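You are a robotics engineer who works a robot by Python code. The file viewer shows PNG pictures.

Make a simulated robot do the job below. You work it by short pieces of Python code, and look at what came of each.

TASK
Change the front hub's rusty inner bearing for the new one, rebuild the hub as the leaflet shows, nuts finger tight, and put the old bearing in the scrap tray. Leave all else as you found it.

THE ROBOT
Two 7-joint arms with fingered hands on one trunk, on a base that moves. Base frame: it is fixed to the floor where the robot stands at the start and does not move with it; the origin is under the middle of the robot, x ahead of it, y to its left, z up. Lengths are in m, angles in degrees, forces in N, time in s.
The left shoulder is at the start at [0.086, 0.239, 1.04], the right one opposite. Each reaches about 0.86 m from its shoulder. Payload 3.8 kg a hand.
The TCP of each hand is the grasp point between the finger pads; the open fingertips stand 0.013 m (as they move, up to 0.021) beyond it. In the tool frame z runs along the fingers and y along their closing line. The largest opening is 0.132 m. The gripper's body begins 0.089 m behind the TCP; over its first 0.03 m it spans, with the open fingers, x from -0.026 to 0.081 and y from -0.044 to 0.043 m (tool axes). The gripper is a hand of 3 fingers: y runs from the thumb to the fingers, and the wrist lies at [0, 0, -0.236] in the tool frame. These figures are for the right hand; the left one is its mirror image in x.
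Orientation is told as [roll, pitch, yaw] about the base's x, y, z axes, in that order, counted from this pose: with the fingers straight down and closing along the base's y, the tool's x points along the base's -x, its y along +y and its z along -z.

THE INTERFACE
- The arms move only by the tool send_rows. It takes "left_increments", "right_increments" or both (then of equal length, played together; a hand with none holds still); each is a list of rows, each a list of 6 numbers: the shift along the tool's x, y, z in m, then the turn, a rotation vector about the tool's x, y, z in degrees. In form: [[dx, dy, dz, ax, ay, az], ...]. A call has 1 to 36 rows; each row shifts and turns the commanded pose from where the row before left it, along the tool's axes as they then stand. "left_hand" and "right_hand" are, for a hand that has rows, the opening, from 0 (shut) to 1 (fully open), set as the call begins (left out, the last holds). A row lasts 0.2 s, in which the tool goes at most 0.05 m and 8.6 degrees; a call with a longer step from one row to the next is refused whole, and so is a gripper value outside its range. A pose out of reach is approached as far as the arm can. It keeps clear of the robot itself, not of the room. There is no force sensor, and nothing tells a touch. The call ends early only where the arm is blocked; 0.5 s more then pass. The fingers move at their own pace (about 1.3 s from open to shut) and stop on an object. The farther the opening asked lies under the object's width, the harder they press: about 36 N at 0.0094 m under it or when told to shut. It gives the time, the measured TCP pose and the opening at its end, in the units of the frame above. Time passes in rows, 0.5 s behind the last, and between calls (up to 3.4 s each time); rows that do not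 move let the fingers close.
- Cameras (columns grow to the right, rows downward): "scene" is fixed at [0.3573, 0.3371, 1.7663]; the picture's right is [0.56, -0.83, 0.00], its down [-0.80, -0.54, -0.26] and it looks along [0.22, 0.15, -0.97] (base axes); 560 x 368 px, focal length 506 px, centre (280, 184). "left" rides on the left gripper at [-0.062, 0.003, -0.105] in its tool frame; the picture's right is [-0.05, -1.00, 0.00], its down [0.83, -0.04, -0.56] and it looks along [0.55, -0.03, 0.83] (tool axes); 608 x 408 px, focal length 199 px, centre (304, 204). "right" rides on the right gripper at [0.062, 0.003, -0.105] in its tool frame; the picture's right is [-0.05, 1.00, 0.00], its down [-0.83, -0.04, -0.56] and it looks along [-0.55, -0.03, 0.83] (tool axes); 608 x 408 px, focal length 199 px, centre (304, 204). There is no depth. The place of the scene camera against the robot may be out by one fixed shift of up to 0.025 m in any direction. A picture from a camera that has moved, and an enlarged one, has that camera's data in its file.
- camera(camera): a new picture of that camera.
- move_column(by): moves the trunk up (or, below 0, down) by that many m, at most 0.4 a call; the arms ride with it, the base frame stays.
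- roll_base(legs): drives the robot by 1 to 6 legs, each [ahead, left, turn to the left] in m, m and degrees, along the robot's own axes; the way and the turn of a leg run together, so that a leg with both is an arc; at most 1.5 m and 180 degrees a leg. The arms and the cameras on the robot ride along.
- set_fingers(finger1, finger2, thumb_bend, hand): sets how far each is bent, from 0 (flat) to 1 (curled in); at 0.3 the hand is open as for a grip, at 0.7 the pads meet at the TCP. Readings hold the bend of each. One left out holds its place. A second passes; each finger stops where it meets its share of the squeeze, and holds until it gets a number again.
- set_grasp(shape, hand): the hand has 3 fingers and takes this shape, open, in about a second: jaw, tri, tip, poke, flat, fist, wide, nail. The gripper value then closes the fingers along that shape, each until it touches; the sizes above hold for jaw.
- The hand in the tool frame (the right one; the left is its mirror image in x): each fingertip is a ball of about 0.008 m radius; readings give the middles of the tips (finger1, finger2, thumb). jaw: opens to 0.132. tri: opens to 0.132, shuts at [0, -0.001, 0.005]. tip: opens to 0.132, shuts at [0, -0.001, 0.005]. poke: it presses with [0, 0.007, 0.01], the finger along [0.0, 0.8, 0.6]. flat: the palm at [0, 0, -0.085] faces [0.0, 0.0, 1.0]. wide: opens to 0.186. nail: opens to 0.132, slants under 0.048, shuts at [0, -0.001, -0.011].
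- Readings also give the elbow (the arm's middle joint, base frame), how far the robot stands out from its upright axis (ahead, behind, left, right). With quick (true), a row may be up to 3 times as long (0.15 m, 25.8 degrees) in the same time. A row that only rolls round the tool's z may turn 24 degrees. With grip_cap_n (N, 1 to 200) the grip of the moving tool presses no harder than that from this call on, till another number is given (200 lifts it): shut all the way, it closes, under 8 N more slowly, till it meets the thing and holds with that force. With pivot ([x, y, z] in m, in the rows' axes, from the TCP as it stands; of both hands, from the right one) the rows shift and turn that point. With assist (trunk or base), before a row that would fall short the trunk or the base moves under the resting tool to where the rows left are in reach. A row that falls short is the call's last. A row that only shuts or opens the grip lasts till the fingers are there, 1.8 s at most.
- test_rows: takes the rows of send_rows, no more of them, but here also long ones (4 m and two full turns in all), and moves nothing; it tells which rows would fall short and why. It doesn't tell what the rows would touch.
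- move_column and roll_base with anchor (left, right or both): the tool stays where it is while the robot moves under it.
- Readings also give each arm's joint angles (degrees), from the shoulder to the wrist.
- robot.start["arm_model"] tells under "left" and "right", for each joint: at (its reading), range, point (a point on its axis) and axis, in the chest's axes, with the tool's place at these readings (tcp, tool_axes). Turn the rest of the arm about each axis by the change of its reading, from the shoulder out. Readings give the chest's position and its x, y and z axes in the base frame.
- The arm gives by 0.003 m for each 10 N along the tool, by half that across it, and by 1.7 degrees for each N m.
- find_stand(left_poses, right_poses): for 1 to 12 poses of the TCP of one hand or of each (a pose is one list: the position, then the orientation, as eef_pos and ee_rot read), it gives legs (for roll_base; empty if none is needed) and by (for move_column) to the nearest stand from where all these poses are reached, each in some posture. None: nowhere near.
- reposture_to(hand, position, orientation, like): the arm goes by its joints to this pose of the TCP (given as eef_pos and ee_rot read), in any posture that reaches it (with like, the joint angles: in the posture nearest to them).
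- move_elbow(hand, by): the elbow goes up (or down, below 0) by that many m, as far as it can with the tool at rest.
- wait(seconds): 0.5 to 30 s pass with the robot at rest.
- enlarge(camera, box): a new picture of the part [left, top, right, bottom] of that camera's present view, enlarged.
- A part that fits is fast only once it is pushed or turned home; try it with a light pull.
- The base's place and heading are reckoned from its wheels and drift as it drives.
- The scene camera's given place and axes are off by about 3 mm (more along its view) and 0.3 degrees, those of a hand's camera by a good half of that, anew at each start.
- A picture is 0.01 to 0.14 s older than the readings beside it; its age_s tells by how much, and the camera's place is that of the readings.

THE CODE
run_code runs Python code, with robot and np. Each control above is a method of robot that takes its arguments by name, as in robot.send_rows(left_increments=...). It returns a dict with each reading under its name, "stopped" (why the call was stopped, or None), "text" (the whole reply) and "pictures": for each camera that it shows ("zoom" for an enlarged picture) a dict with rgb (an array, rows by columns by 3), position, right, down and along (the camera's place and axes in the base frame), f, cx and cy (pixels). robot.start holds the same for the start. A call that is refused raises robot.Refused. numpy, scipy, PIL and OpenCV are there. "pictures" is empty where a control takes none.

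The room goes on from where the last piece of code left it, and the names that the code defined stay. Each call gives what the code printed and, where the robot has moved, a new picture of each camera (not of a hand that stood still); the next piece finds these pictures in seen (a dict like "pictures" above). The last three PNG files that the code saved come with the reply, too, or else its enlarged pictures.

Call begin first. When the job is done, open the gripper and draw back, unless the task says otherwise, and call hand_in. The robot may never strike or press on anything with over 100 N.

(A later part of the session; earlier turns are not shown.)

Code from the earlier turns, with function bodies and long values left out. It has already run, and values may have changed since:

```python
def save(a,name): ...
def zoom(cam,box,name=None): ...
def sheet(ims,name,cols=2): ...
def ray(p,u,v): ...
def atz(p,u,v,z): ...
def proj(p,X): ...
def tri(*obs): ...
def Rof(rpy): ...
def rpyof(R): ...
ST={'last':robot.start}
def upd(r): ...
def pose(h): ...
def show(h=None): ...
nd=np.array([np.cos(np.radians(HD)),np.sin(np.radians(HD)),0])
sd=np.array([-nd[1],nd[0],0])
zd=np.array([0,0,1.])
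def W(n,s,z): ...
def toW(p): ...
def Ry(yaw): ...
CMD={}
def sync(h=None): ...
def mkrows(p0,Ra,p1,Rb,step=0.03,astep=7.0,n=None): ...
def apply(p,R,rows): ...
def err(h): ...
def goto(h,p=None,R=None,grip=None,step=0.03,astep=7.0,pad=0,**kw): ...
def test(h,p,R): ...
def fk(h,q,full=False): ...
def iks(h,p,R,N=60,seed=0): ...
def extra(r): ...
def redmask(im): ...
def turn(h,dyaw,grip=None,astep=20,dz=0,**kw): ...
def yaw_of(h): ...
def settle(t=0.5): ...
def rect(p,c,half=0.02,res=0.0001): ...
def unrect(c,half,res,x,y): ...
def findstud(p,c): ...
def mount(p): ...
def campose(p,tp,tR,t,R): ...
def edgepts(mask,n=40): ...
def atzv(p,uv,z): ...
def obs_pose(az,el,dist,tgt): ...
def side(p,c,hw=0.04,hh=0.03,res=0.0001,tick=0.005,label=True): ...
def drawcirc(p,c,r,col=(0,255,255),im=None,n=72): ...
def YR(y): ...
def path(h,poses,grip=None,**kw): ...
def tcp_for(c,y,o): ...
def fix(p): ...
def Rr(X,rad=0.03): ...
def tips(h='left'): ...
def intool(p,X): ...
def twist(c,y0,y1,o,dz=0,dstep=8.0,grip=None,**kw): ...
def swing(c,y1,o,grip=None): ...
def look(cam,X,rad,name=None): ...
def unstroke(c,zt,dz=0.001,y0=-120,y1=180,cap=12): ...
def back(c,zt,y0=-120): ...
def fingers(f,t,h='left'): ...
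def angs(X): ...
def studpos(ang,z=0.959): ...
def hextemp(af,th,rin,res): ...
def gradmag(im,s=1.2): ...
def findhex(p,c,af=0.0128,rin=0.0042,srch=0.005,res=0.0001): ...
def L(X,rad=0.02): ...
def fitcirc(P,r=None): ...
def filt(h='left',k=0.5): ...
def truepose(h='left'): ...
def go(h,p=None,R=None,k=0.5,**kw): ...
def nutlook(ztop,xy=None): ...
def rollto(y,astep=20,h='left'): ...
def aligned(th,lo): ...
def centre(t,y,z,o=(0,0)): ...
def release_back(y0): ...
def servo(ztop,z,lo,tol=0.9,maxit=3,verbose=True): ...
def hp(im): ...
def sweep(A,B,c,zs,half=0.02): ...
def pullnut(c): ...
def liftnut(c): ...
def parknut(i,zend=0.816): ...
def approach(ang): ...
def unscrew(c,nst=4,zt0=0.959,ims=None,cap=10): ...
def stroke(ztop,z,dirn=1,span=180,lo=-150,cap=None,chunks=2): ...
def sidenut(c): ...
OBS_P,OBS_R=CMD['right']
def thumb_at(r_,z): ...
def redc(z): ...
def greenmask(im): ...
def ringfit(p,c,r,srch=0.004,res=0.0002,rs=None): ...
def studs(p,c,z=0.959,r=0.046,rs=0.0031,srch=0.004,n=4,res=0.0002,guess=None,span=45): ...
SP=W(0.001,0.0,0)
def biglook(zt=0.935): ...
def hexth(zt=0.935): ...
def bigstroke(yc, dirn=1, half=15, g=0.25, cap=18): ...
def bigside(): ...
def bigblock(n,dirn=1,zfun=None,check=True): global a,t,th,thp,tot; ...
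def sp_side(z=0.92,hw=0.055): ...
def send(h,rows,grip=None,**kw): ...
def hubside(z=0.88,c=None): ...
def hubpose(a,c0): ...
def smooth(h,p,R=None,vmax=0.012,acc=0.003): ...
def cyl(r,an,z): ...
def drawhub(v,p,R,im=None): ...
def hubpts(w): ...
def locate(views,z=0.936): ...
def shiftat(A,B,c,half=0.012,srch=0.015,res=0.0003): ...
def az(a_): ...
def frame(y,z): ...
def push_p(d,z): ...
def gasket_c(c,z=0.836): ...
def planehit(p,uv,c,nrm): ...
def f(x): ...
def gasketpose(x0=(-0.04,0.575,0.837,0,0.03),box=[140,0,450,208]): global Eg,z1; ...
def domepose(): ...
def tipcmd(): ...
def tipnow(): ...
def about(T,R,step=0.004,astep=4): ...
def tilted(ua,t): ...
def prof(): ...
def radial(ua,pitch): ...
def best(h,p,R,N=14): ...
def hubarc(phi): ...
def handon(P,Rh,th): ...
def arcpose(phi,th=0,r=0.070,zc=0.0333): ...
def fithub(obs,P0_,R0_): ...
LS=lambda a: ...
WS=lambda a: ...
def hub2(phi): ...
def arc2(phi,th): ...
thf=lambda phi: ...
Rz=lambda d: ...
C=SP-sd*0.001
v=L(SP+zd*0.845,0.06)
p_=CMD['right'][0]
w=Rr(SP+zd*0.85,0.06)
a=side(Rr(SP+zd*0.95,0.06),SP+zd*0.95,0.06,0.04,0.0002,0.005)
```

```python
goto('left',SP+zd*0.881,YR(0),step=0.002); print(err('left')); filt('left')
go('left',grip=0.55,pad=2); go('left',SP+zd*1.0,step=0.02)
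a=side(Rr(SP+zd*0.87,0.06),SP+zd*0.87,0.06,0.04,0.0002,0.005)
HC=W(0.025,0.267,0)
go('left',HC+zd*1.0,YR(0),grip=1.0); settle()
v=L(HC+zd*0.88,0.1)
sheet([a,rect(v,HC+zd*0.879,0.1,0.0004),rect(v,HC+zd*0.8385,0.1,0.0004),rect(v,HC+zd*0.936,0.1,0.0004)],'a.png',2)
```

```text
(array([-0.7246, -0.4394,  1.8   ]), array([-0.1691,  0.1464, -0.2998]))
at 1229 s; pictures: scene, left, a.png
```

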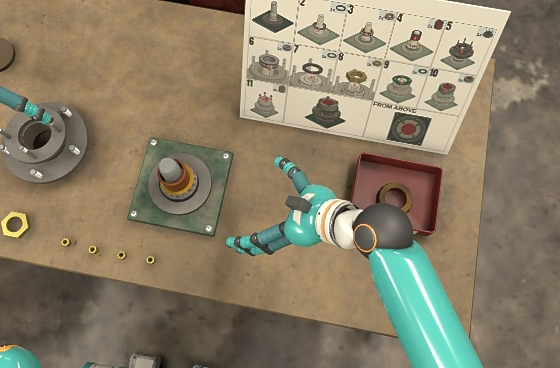

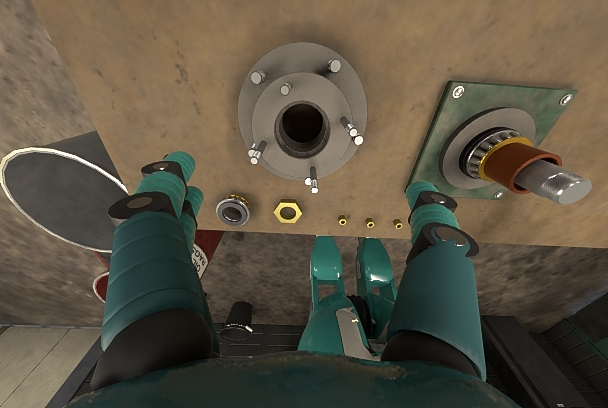

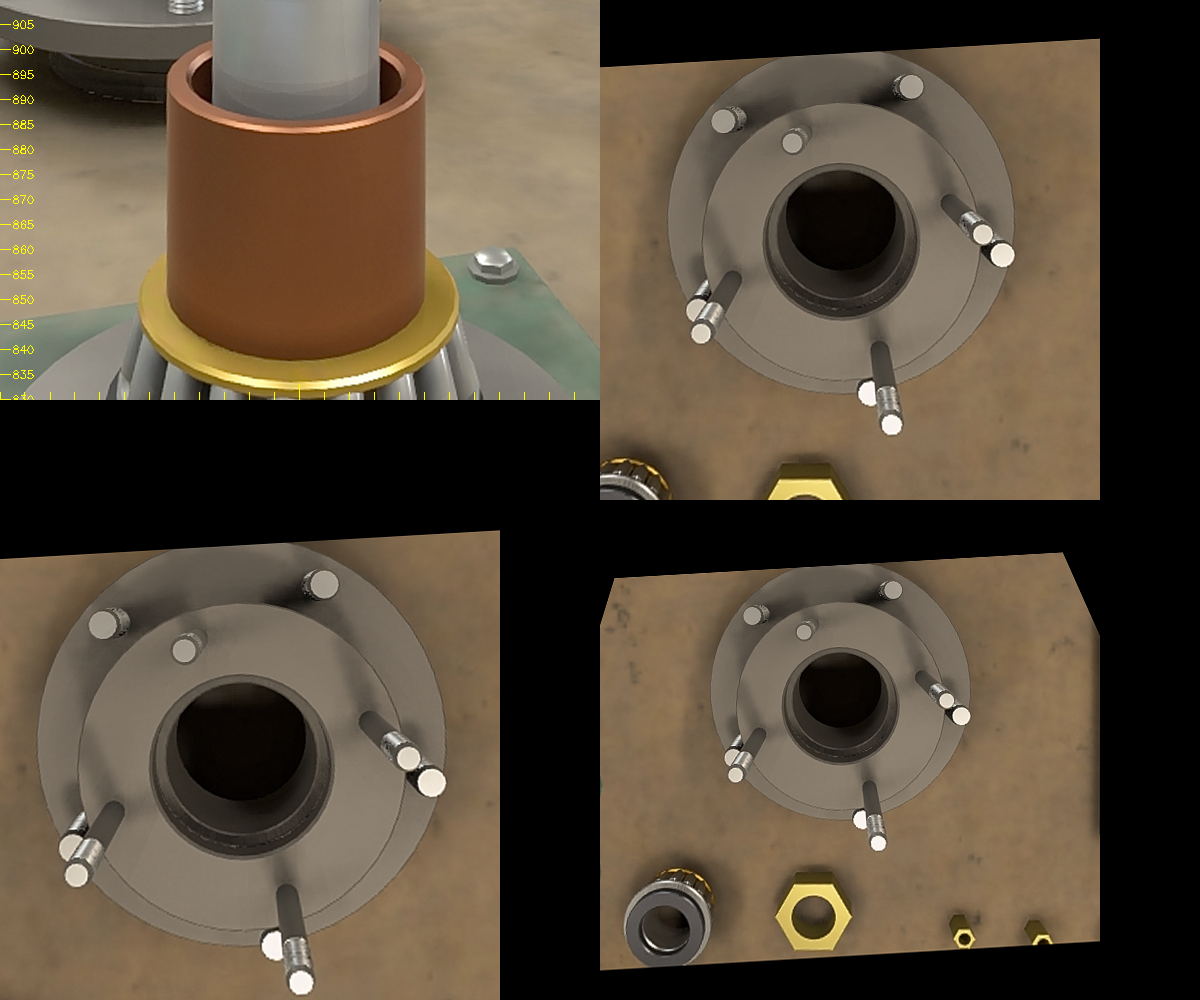

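```python
HC=W(0.0283,0.2705,0)
go('left',W(-0.05,0.36,1.12),YR(0),grip=0.13,step=0.04)
go('right',W(-0.14,-0.12,1.18),grip=0.13,step=0.04)
r=upd(robot.move_column(by=-0.08)); sync(); print(extra(r),r['chest position'],r['chest axes'],r['stands out']); show()
Rp=radial(-70,28)
print(best('right',W(-0.12,-0.05,1.10),Rp))
r=upd(robot.reposture_to(hand='right',position=W(-0.12,-0.05,1.10).tolist(),orientation=list(map(float,rpyof(Rp))),like=[80,65,-85,105,-25,45,-60])); sync(); show()
for h,p,R in [('right',HC+az(-80)*0.068+zd*0.835,Rp),('right',HC+az(-80)*0.068+zd*0.99,Rp),('right',SP+az(-90)*0.068+zd*0.99,radial(-80,28)),('right',SP+az(-90)*0.068+zd*0.857,radial(-80,28)),('left',HC+az(100)*0.068+zd*0.835,radial(100,28)),('left',SP+az(90)*0.068+zd*0.857,radial(90,28))]:
    print(h,best(h,p,R)[:1])
```

```text
[] [0.0226, 0.523, 1.088] [[0.8349, 0.3486, -0.426], [-0.3853, 0.9228, 0.0], [0.3931, 0.1642, 0.9047]] [0.538, 0.28, 0.567, 0.613]
left [0.2919, 0.9566, 1.0402] [0.3, -0.4, 23.0] w 0.0168 j [98.4, 82.0, -38.7, 107.5, -74.2, 114.9, -35.6] el [0.0493, 1.0667, 1.1453]
right [0.3951, 0.4812, 1.1] [0.4, -46.5, 97.2] w 0.018 j [55.8, 80.8, 17.9, 128.2, 123.8, -84.3, -97.1] el [0.3854, 0.0938, 1.0594]
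[(34, [76, 74, -19, 110, -37, 80, -48], [-0.23, -0.43, 1.06]), (33, [83, 81, -31, 111, -30, 75, -56], [-0.24, -0.44, 1.1])]
left [0.2921, 0.9572, 1.0389] [0.3, -0.3, 23.0] w 0.0168 j [101.7, 82.9, -40.7, 107.0, -73.0, 114.9, -35.7] el [0.0493, 1.0667, 1.1453]
right [0.3871, 0.5521, 1.1005] [-62.1, -0.1, -137.6] w 0.0174 j [105.3, 91.0, -60.0, 112.0, -18.0, 69.5, -67.6] el [0.4057, 0.1288, 1.1552]
right [(52, [98, 29, -73, 56, -38, 61, -85], [-0.11, -0.19, 1.0])]
right [(47, [123, 37, -93, 64, -10, 59, -84], [-0.1, -0.2, 1.14])]
right [(43, [80, 74, -41, 93, -39, 72, -68], [-0.22, -0.42, 1.05])]
right [(53, [78, 72, -60, 90, -34, 62, -88], [-0.22, -0.42, 1.03])]
left [(56, [62, 87, -54, 88, -21, 57, -98], [-0.29, 0.6, 1.05])]
left [(43, [60, 41, -24, 101, -84, 66, -47], [-0.22, 0.46, 0.88])]
at 1238 s; pictures: scene, right, left
```

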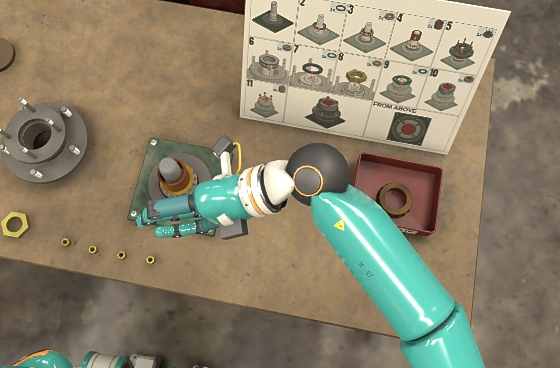

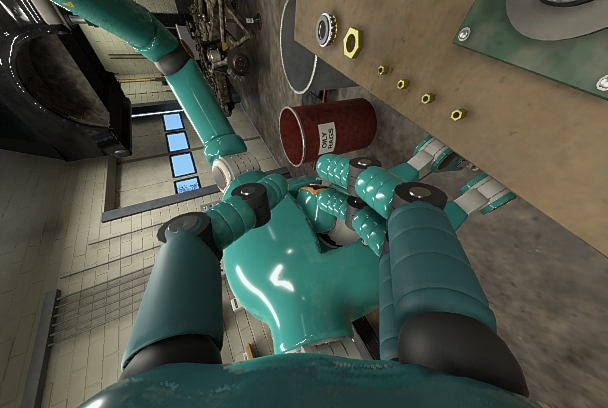

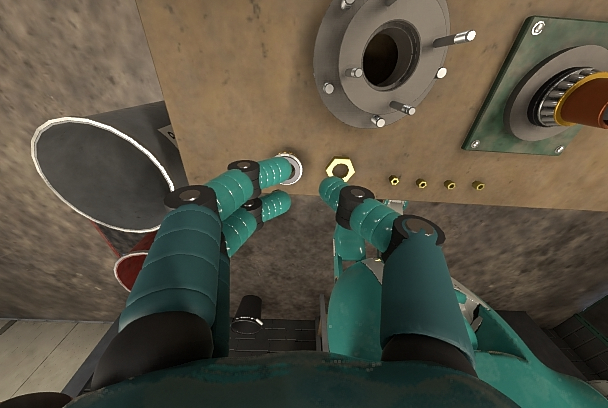

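```python
PIT=28
GR={'left':(100,100),'right':(-80,-70)}
def gpose(h,c,x=0.073,zf=0.0205,dyaw=0):
    """c: hub bottom centre; finger balls at radial x, height zf"""
    ua,ud=GR[h]; R=radial(ud+dyaw,PIT); return c+az(ua+dyaw)*x+zd*zf-R@np.array([0,0.016,0.005]),R
H0=HC+zd*0.799
p,R=gpose('left',H0,0.11,0.08); print(test('left',p,R)); go('left',p,R)
go('left',*gpose('left',H0,0.11,0.0205),step=0.015); go('left',*gpose('left',H0,0.11,0.0205)); print(err('left'))
p,R=gpose('right',H0,0.11,0.20); print(test('right',p,R)); go('right',p,R); show('right')
go('right',*gpose('right',H0,0.11,0.09),step=0.02); show('right'); print(toW(ST['last']['right_elbow']))
```

```text
every row is in reach
left fingertips at the last pose, as now bent (base frame): [[0.351, 1.003, 0.879], [0.33, 0.991, 0.879], [0.349, 0.984, 0.91]]
(array([-0.1844,  0.0593,  0.3627]), array([-0.0691,  0.0149,  0.15  ]))
every row is in reach
right fingertips at the last pose, as now bent (base frame): [[0.466, 0.823, 0.998], [0.449, 0.806, 0.998], [0.447, 0.825, 1.029]]
right [0.4579, 0.8146, 1.0135] [-62.1, 0.0, -136.8] w 0.0174 j [108.4, 38.6, -67.5, 62.6, -35.4, 68.9, -72.5] el [0.4684, 0.396, 1.1047]
right [0.4537, 0.8171, 0.9047] [-61.7, 0.0, -137.4] w 0.0174 j [100.3, 35.9, -70.8, 62.3, -36.9, 63.4, -80.5] el [0.4666, 0.395, 1.0447]
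[-0.1072 -0.2264  1.0447]
at 1246 s; pictures: scene, right, left
```

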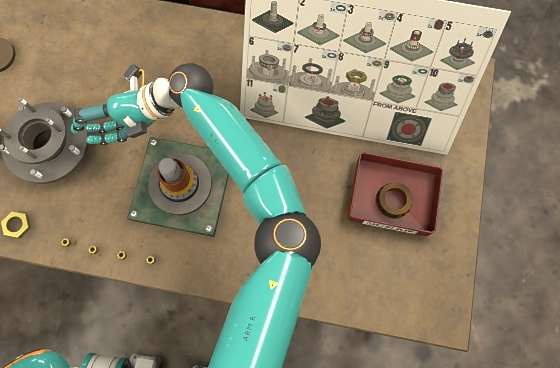

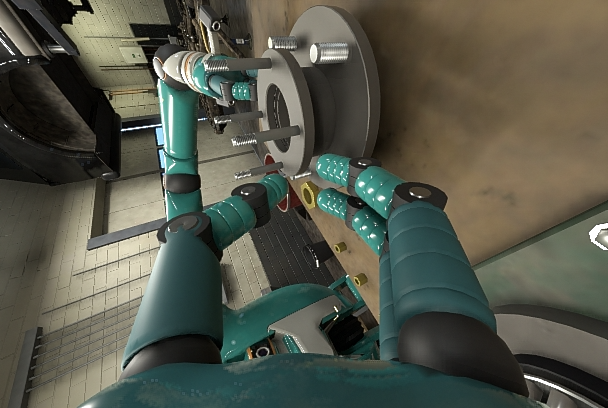

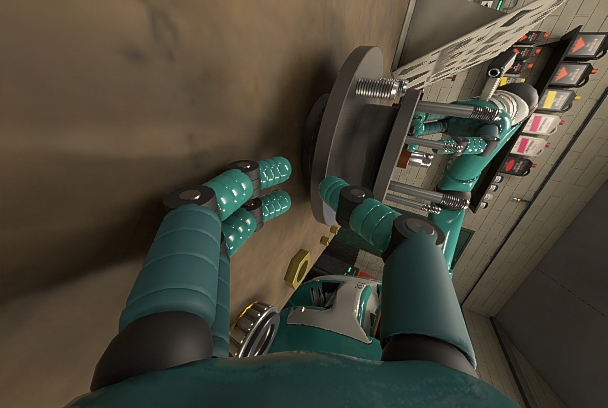

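```python
def clr(h='right'):
    P,R=pose(h); wr=P-R[:,2]*0.236; el=np.array(ST['last'][h+'_elbow']); X=SP+zd*0.93
    t=np.linspace(0,1,50)[:,None]
    return 'forearm axis %.3f hand axis %.3f'%(np.linalg.norm(wr+(el-wr)*t-X,axis=1).min(),np.linalg.norm(wr+(P-wr)*t-X,axis=1).min())
go('right',*gpose('right',H0,0.108,0.05),step=0.01); print(clr(),err('right'))
go('right',*gpose('right',H0,0.108,0.0205),step=0.008); print(clr(),err('right'))
go('right',*gpose('right',H0,0.108,0.0205)); settle()
ims=[]
for h,fn in [('left',L),('right',Rr)]:
    v=fn(H0+zd*0.04,0.09); ims.append(side(v,H0+zd*0.04,0.1,0.05,0.00025,0.005)); print(toW(v['position']))
sheet(ims,'a.png',1)
```

```text
forearm axis 0.110 hand axis 0.099 (array([-0.9841,  0.543 ,  0.3127]), array([ 0.0368,  0.0339, -0.05  ]))
forearm axis 0.100 hand axis 0.102 (array([0.8159, 0.293 , 0.2127]), array([ 0.0368,  0.0339, -0.05  ]))
[0.0538 0.4785 0.8817]
[0.1368 0.0984 0.883 ]
at 1249 s; pictures: scene, right, a.png
```

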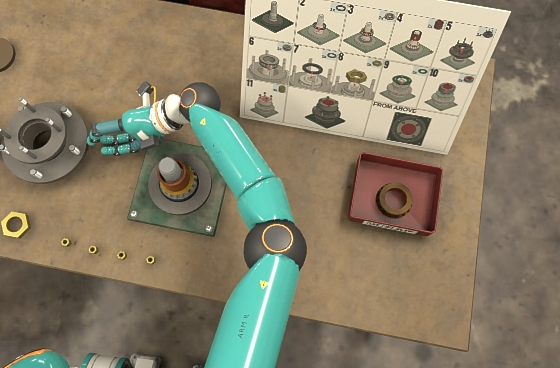

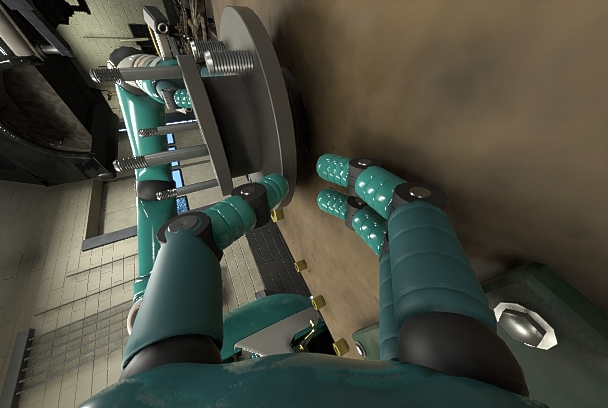

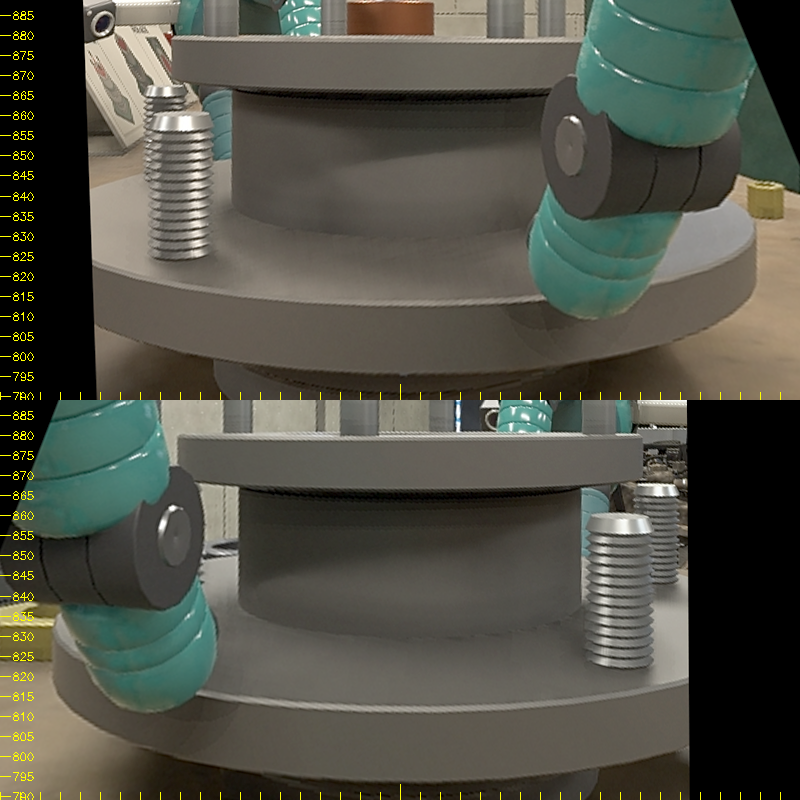

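```python
def path2(PL,PR,grip=None,**kw):
    rows={}
    for h,ps in [('left',PL),('right',PR)]:
        p0,Ra=CMD[h]; rr=[]
        for p,R in ps: rr+=mkrows(p0,Ra,np.array(p),R,n=1); p0,Ra=np.array(p),R
        rows[h]=rr
    for i in range(0,len(PL),36):
        a={h+'_increments':rows[h][i:i+36] for h in rows}
        if grip is not None and i==0: a['left_hand']=a['right_hand']=float(grip)
        r=upd(robot.send_rows(**a,**kw))
        for h in rows: CMD[h]=apply(*CMD[h],rows[h][i:i+36])
        if extra(r): print('NOTE',extra(r))
        if r['stopped'] or any('out of reach' in l for l in extra(r)): raise RuntimeError('short')
    return r
def e2(): return ' | '.join('%s %s %s'%(h,err(h)[0].round(1),err(h)[1].round(2)) for h in ['left','right'])
def hubq(h,c):
    P,R=pose(h); out=[]
    for t_ in tips(h):
        q=P+R@t_/1000-c; out.append((round(np.hypot(q[0],q[1])*1000,1),round(q[2]*1000,1)))
    return np.array(out).tolist()
for h in ['left','right']: go(h,*gpose(h,H0,0.095,0.021),step=0.006)
xs=np.linspace(0.095,0.073,7)[1:]
path2([gpose('left',H0,x,0.021) for x in xs],[gpose('right',H0,x,0.021) for x in xs]); print(e2())
for h in ['left','right']: filt(h); print(h,hubq(h,H0))
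a=[L(H0+zd*0.04,0.1)['rgb'],Rr(H0+zd*0.04,0.1)['rgb']]
path2([CMD['left']]*4,[CMD['right']]*4,grip=0.05,grip_cap_n=36); print(e2())
for h in ['left','right']: print(h,hubq(h,H0),tips(h).tolist())
sheet(a+[L(H0+zd*0.04,0.1)['rgb'],Rr(H0+zd*0.04,0.1)['rgb']],'a.png',2)
```

```text
left [ 0.7 -0.3  1.2] [ 0.39  0.13 -0.1 ] | right [-0.1 -1.   0.6] [ 0.14 -0.01 -0.2 ]
left [[72.2, 21.9], [73.5, 22.3], [56.5, 52.5]]
right [[71.6, 20.9], [77.6, 21.3], [58.8, 52.0]]
left [ 0.5  0.1 -0.4] [-0.   -0.18 -0.05] | right [-1.2 -0.4 -1. ] [0.36 0.13 0.  ]
left [[70.8, 25.7], [72.0, 25.0], [60.1, 46.9]] [[-11.9, 10.8, 5.4], [12.0, 12.0, 4.5], [0.1, -12.5, 3.9]]
right [[69.9, 24.2], [74.1, 23.5], [61.9, 46.5]] [[12.3, 11.799999999999999, 4.7], [-12.1, 12.1, 5.5], [-0.4, -12.5, 3.0]]
at 1255 s; pictures: scene, right, left, a.png
```

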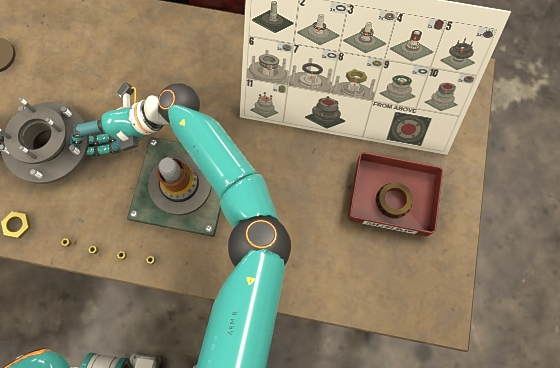

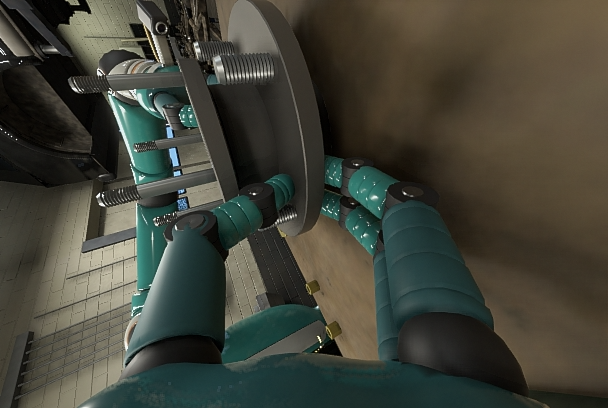

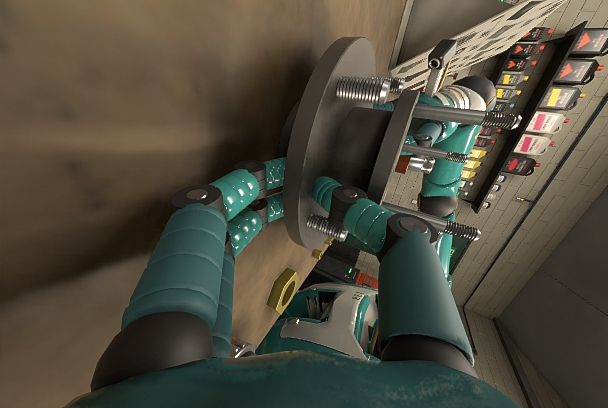

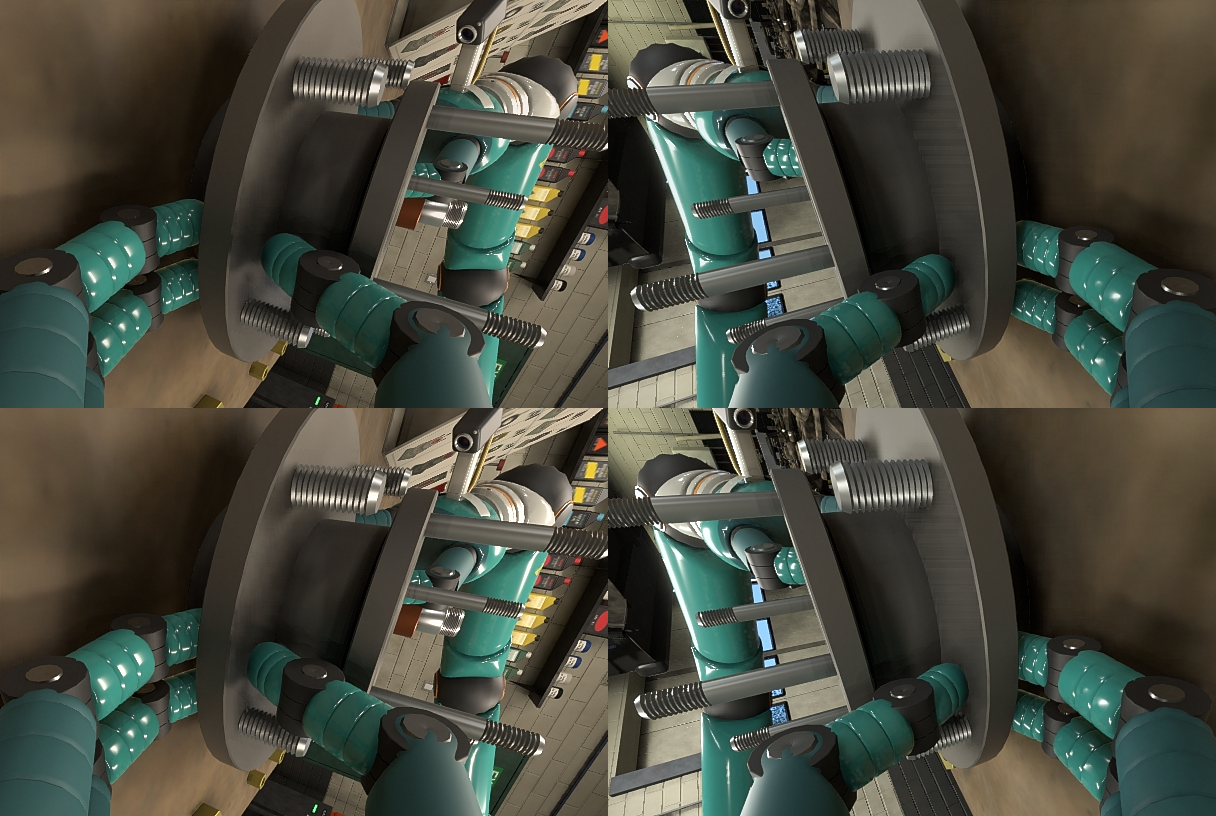

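```python
path2([CMD['left']]*3,[CMD['right']]*3,grip=0.015,grip_cap_n=36); print(e2())
for h in ['left','right']: print(h,hubq(h,H0),tips(h).round(1).tolist())
G0={h:(CMD[h][0]-az(GR[h][0])*0.001,CMD[h][1].copy()) for h in ['left','right']}
HS={'c':H0.copy(),'yaw':0.}
def hp2(h,c,yaw):
    Rr_=Rz(yaw); return c+Rr_@(G0[h][0]-H0),Rr_@G0[h][1]
def hubto(c,yaw=None,vmax=0.01,smoothly=True):
    yaw=HS['yaw'] if yaw is None else yaw
    n=max(2,int(np.ceil(np.linalg.norm(c-HS['c'])/vmax*(1.5 if smoothly else 1))),int(abs(yaw-HS['yaw'])/1.5)); u=np.linspace(0,1,n+1)[1:]
    if smoothly: u=3*u**2-2*u**3
    cs=[(HS['c']+(c-HS['c'])*k,HS['yaw']+(yaw-HS['yaw'])*k) for k in u]
    r=path2([hp2('left',*q) for q in cs],[hp2('right',*q) for q in cs]); HS['c']=np.array(c); HS['yaw']=yaw; return r
hubto(H0+zd*0.015,vmax=0.003); settle(1.0); print(e2())
for h in ['left','right']: print(h,hubq(h,HS['c']),tips(h).round(1).tolist())
sheet([side(L(HS['c']+zd*0.04,0.1),HS['c']+zd*0.04,0.1,0.06,0.00033,0.005),side(Rr(HS['c']+zd*0.04,0.1),HS['c']+zd*0.04,0.1,0.06,0.00033,0.005)],'a.png',2)
```

```text
left [ 0.6 -0.2 -0.4] [-0.31 -0.26 -0.15] | right [-1.5 -0.1 -0.9] [0.36 0.13 0.  ]
left [[70.4, 25.6], [71.7, 25.0], [61.3, 46.7]] [[-11.9, 10.8, 5.4], [12.0, 12.0, 4.5], [-0.1, -11.6, 2.7]]
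right [[69.5, 24.3], [73.7, 23.6], [62.3, 46.6]] [[12.3, 11.8, 4.7], [-12.1, 12.1, 5.5], [0.3, -12.0, 2.1]]
left [  0.2  -0.1 -10.2] [-0.16  0.43 -0.05] | right [  0.4  -0.5 -11.3] [-0.35  0.16  0.1 ]
left [[70.6, 12.5], [71.8, 13.3], [62.3, 34.5]] [[-11.8, 14.1, 6.2], [12.0, 14.1, 4.8], [0.2, -8.7, 2.2]]
right [[70.5, 11.5], [74.5, 11.5], [64.9, 33.5]] [[11.9, 14.0, 5.6], [-12.2, 13.9, 6.0], [0.0, -8.6, 1.3]]
at 1258 s; pictures: scene, right, left, a.png
```

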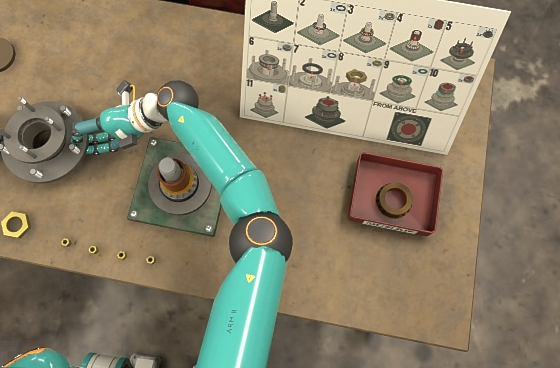

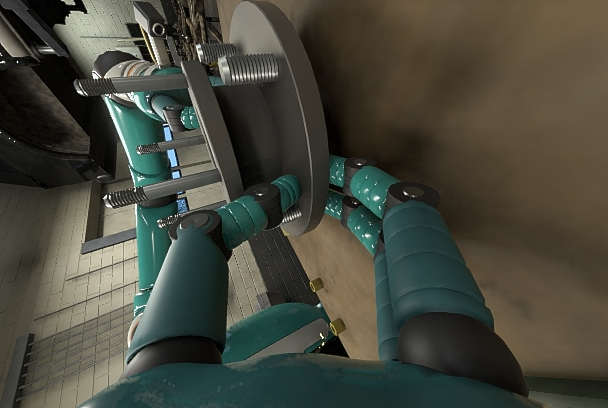

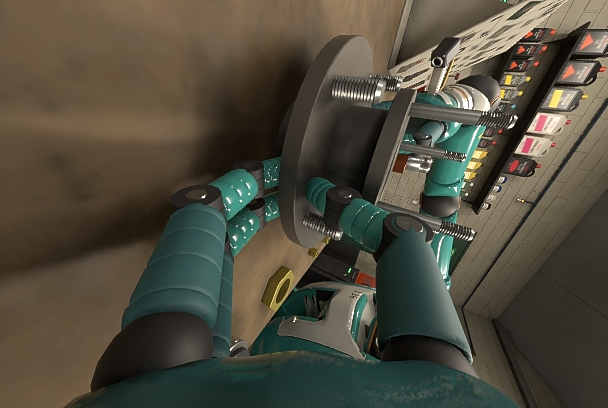

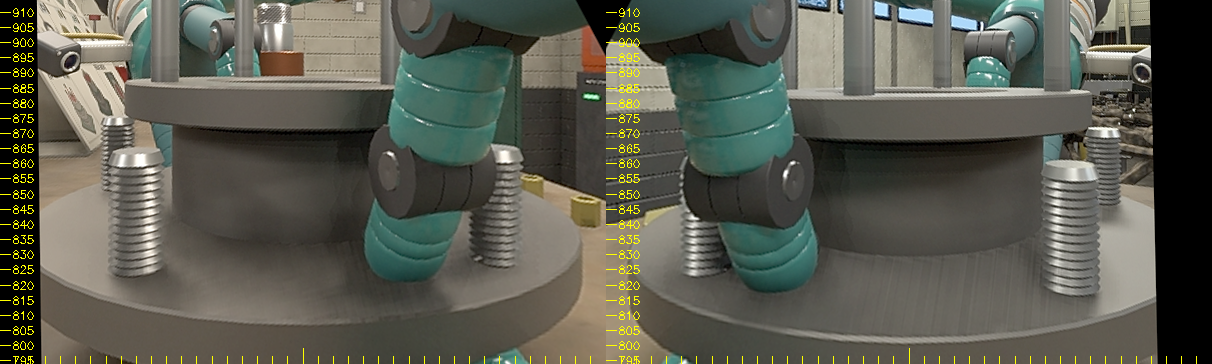

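```python
hubto(H0+zd*0.04,vmax=0.004); settle(1.0); print(e2())
for h in ['left','right']: print(h,hubq(h,HS['c']),tips(h).round(1).tolist())
a=[L(HS['c']+zd*0.03,0.1),Rr(HS['c']+zd*0.03,0.1)]
sheet([x['rgb'] for x in a],'a.png',2)
```

```text
left [ 1.7  1.8 -2. ] [-0.11 -0.01  0.05] | right [ 3.2  1.6 -3.2] [0.22 0.27 0.  ]
left [[71.7, 20.7], [72.1, 21.4], [63.1, 42.7]] [[-11.8, 14.1, 6.2], [12.0, 14.1, 4.8], [0.2, -8.7, 2.2]]
right [[70.8, 19.6], [73.5, 19.5], [64.7, 41.6]] [[11.9, 14.0, 5.6], [-12.2, 13.9, 6.0], [0.0, -8.6, 1.3]]
at 1262 s; pictures: scene, right, left, a.png
```

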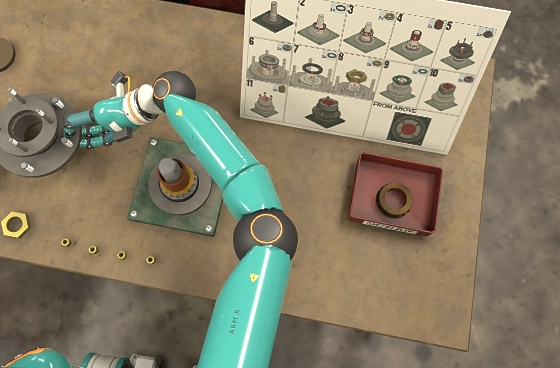

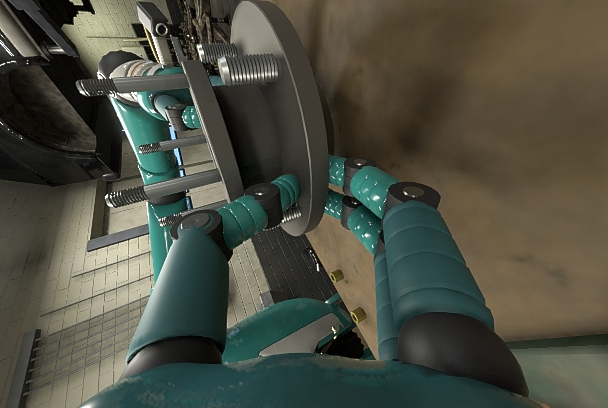

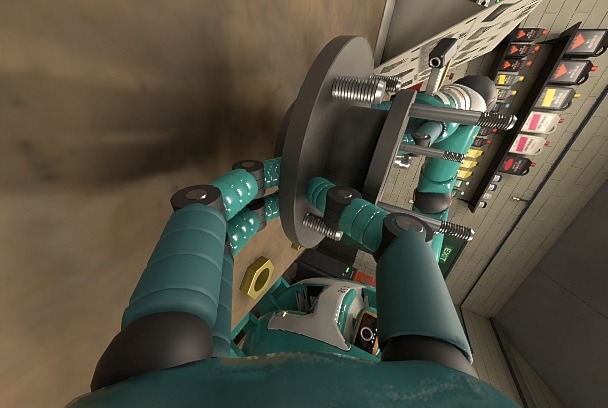

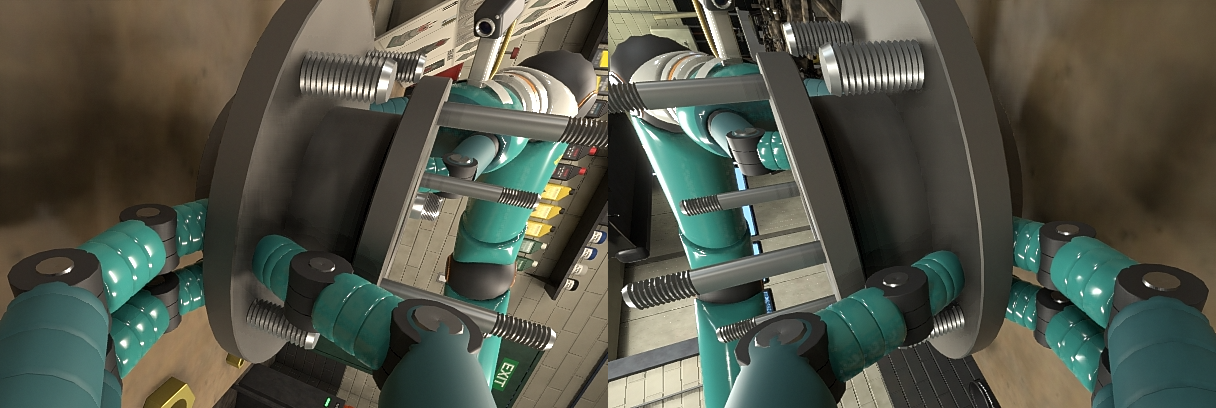

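```python
def test2(seq):
    rows={}
    for h in ['left','right']:
        p0,Ra=CMD[h]; rr=[]
        for c,y in seq:
            p,R=hp2(h,c,y); rr+=mkrows(p0,Ra,p,R,n=6); p0,Ra=p,R
        rows[h+'_increments']=rr
    return robot.test_rows(**rows)['text']
print(test2([(HC+zd*0.965,0),(SP+zd*0.965,-10),(SP+zd*0.825,-10)]))
hubto(HC+zd*0.965,vmax=0.012); settle(0.5); print(e2())
for h in ['left','right']: print(h,hubq(h,HS['c']),tips(h).round(1).tolist())
show()
```

```text
every row is in reach
left fingertips at the last pose, as now bent (base frame): [[0.463, 0.715, 0.847], [0.441, 0.706, 0.847], [0.455, 0.703, 0.869]]
right fingertips at the last pose, as now bent (base frame): [[0.516, 0.588, 0.847], [0.496, 0.575, 0.847], [0.502, 0.587, 0.869]]
left [ 0.1  0.8 -1.3] [-0.2  -0.07  0.05] | right [ 1.2  0.6 -0.9] [0.29 0.2  0.  ]
left [[71.4, 21.4], [72.4, 22.1], [63.1, 43.4]] [[-11.8, 14.1, 6.2], [12.0, 14.1, 4.8], [0.2, -8.7, 2.2]]
right [[69.9, 22.3], [73.9, 22.3], [64.5, 43.9]] [[12.4, 13.6, 5.6], [-11.3, 13.7, 5.2], [0.0, -8.6, 1.3]]
left [0.3631, 0.9643, 1.0018] [-62.0, 0.0, 32.7] w 0.0088 j [59.3, 91.8, -31.1, 91.9, -28.7, 66.3, -75.0] el [-0.0467, 1.0832, 1.1033]
right [0.4378, 0.8475, 1.0019] [-62.4, 0.1, -137.4] w 0.0092 j [108.8, 35.1, -68.8, 62.7, -35.9, 64.6, -71.5] el [0.4627, 0.4146, 1.099]
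at 1267 s; pictures: scene, right, left
```

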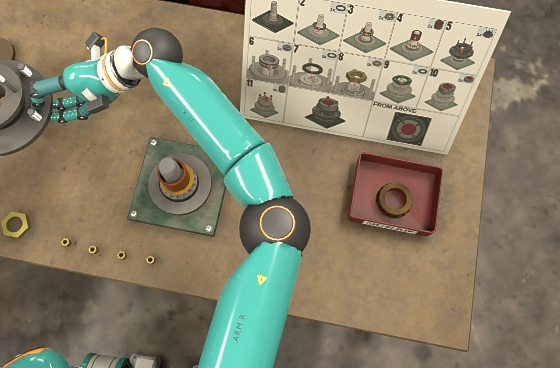

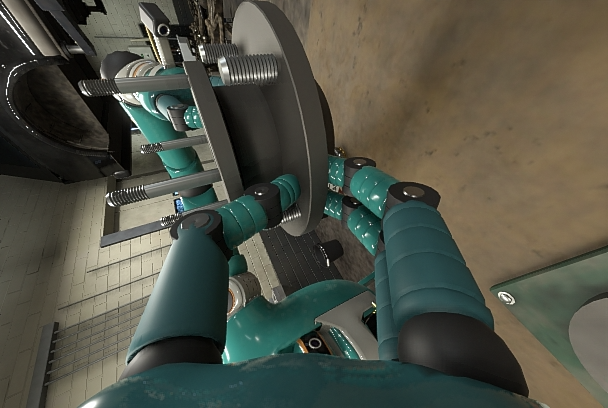

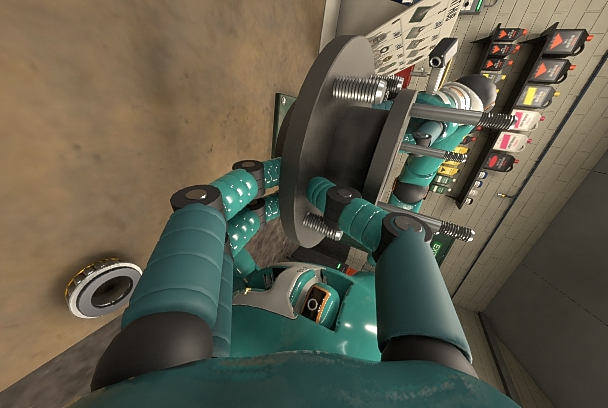

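```python
hubto(W(0.001,0.17,0.965),-10,vmax=0.012); print(e2())
for h in ['left','right']: print(h,hubq(h,HS['c']))
ok=all(max(q[0] for q in hubq(h,HS['c']))<78 for h in ['left','right'])
if ok:
    hubto(SP+zd*0.965,-10,vmax=0.012); settle(0.5); print(e2())
    for h in ['left','right']: print(h,hubq(h,HS['c']))
show()
vl=L(SP+zd*0.97,0.12); vr=Rr(SP+zd*0.97,0.12)
sheet([side(vl,SP+zd*0.98,0.1,0.11,0.00033,0.01),side(vr,SP+zd*0.98,0.1,0.11,0.00033,0.01)],'a.png',2); print(toW(vl['position']),toW(vr['position']))
```

```text
left [ 0.5 -1.5  0.7] [-0.    0.27  0.15] | right [ 0.6 -1.   0. ] [-0.1  -0.12  0.4 ]
left [[69.9, 20.6], [70.4, 20.8], [64.7, 43.5]]
right [[71.6, 20.5], [76.2, 21.1], [67.9, 43.6]]
left [-1.  -1.9 -0.6] [-0.    0.27  0.25] | right [ 0.8 -1.1  0.4] [-0.1  -0.12  0.5 ]
left [[69.9, 19.3], [70.9, 19.5], [65.2, 40.7]]
right [[71.7, 20.9], [76.3, 21.5], [68.2, 43.8]]
left [0.4518, 0.7071, 1.0025] [-61.7, 0.2, 22.9] w 0.0091 j [87.3, 64.7, -50.2, 105.6, -56.6, 48.4, -42.4] el [0.1166, 1.0462, 1.0655]
right [0.5058, 0.5803, 1.0032] [-61.9, 0.1, -146.9] w 0.0109 j [91.8, 78.6, -62.3, 92.7, -27.4, 67.4, -77.8] el [0.4369, 0.1684, 1.1166]
[0.0617 0.1614 1.0489] [ 0.0771 -0.151   1.0488]
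at 1275 s; pictures: scene, right, left, a.png
```

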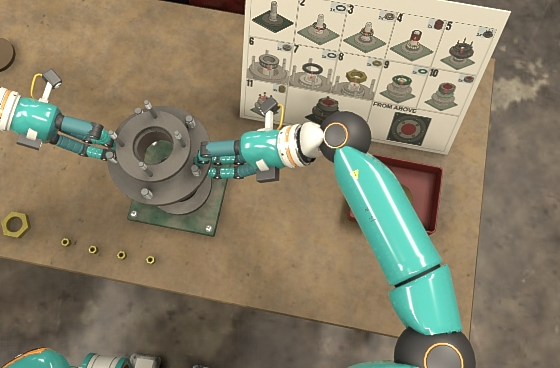

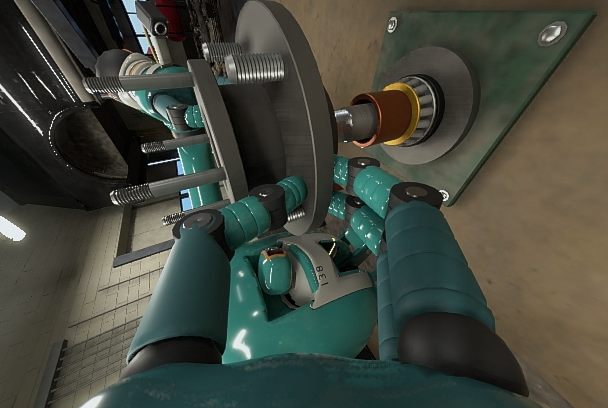

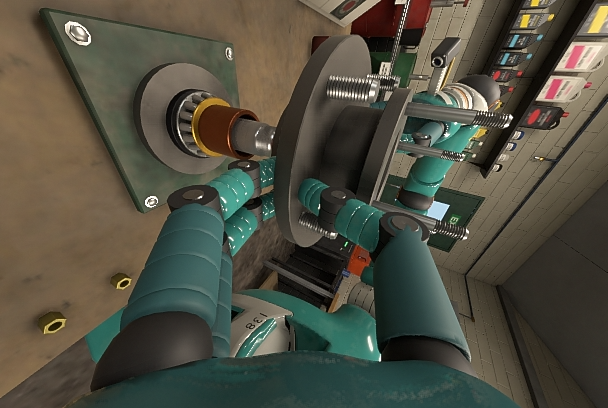

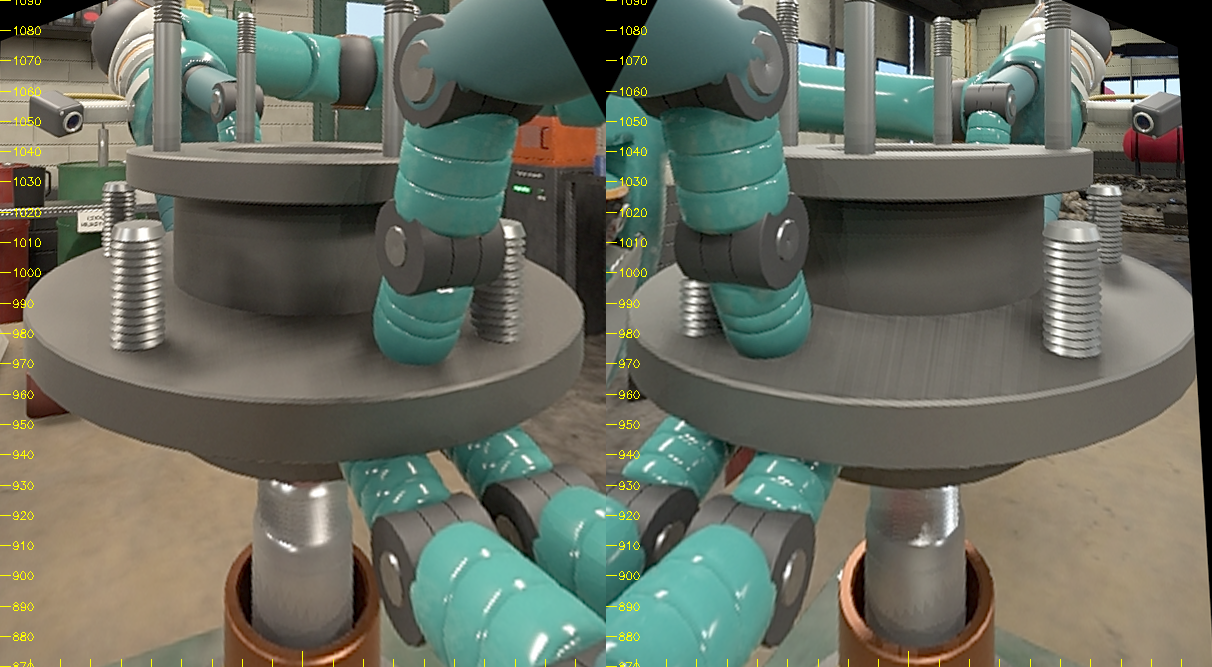

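```python
CS=SP+nd*0.0008
for z,vm in [(0.93,0.006),(0.89,0.006),(0.872,0.003),(0.86,0.002),(0.848,0.002)]:
    hubto(CS+zd*z,vmax=vm,smoothly=False); print(z,e2())
    if max(err('left')[0][2],err('right')[0][2])>2.5: break
for h in ['left','right']: print(h,hubq(h,HS['c']))
vl=L(SP+zd*0.87,0.12); vr=Rr(SP+zd*0.87,0.12)
sheet([side(vl,SP+zd*0.88,0.1,0.09,0.00033,0.01),side(vr,SP+zd*0.88,0.1,0.09,0.00033,0.01)],'a.png',2)
```

```text
0.93 left [ 0.3 -2.4 -0.4] [0.09 0.31 0.15] | right [-0.7 -1.9 -2.2] [ 0.07 -0.01  0.5 ]
0.89 left [-0.3 -2.4 -1.5] [0.13 0.22 0.25] | right [ 0.3  0.1 -1.6] [-0.18 -0.18  0.4 ]
0.872 left [-0.  -1.4 -0.4] [0.13 0.22 0.35] | right [ 0.5  0.6 -0.9] [-0.12  0.1   0.4 ]
0.86 left [-1.6 -2.1 -0.7] [0.03 0.18 0.35] | right [ 0.3 -0.1 -1.3] [-0.07  0.02  0.4 ]
0.848 left [-0.8 -0.8 -0.7] [ 0.11 -0.01 -0.15] | right [-0.4 -0.9 -0.9] [-0.12  0.1   0.4 ]
left [[70.9, 19.3], [71.8, 19.3], [64.9, 41.9]]
right [[70.9, 19.5], [75.8, 20.2], [67.6, 42.5]]
at 1285 s; pictures: scene, right, left, a.png
```

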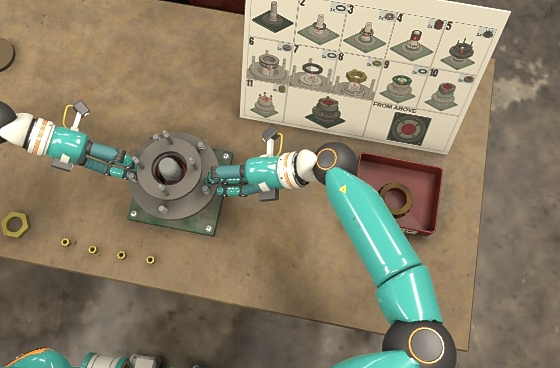

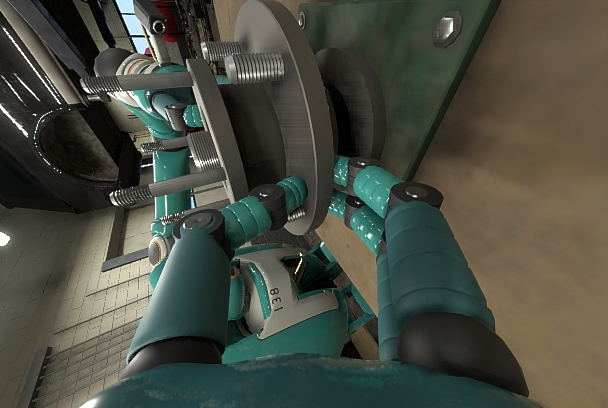

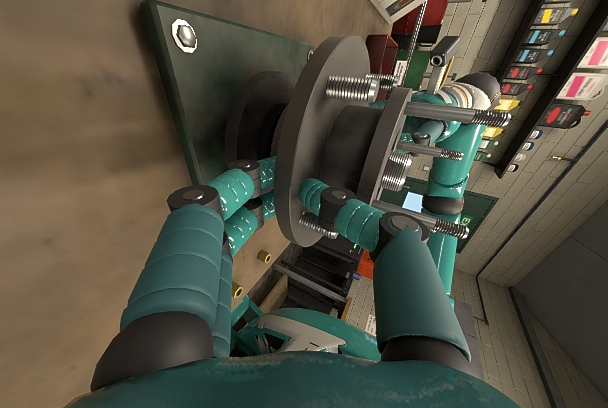

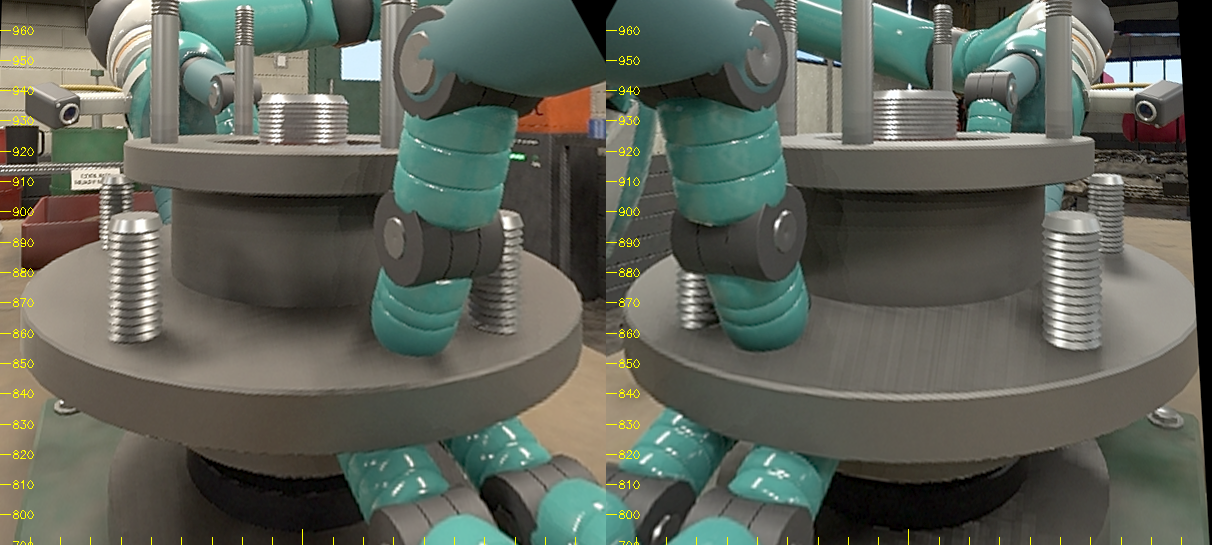

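```python
for z,vm in [(0.836,0.002),(0.828,0.002),(0.823,0.0015),(0.819,0.0015)]:
    hubto(CS+zd*z,vmax=vm,smoothly=False); print(z,e2(),tips('left')[:,1].round(1),tips('right')[:,1].round(1))
    if max(err('left')[0][2],err('right')[0][2])>6: break
settle(1.0); print(e2())
for h in ['left','right']: print(h,hubq(h,SP+zd*0.822))
vl=L(SP+zd*0.87,0.12); vr=Rr(SP+zd*0.87,0.12)
sheet([side(vl,SP+zd*0.88,0.1,0.09,0.00033,0.01),side(vr,SP+zd*0.88,0.1,0.09,0.00033,0.01)],'a.png',2)
```

```text
0.836 left [-0.9 -2.2 -1.3] [ 0.11 -0.01 -0.15] | right [ 1.4  1.4 -1.1] [-0.07  0.02  0.4 ] [16.9 17.1 -4.1] [16.4 16.  -6.1]
0.828 left [ 0.2 -0.7  2.9] [ 0.   -0.27 -0.15] | right [ 0.4 -0.4  3.2] [ 0.12 -0.1   0.4 ] [16.9 16.3 -5.8] [16.4 16.  -6.1]
0.823 left [-1.4  0.   6.5] [-0.2  -0.57  0.05] | right [ 1.3 -0.2  5.8] [ 0.35 -0.07  0.4 ] [14.9 14.5 -5.6] [15.1 15.7 -7.1]
left [-1.4  0.1  6.4] [-0.23 -0.48  0.05] | right [ 1.3 -0.3  5.8] [ 0.35 -0.07  0.4 ]
left [[72.1, 29.8], [72.0, 29.9], [66.2, 50.2]]
right [[70.3, 30.0], [74.7, 29.8], [66.7, 50.8]]
at 1290 s; pictures: scene, right, left, a.png
```

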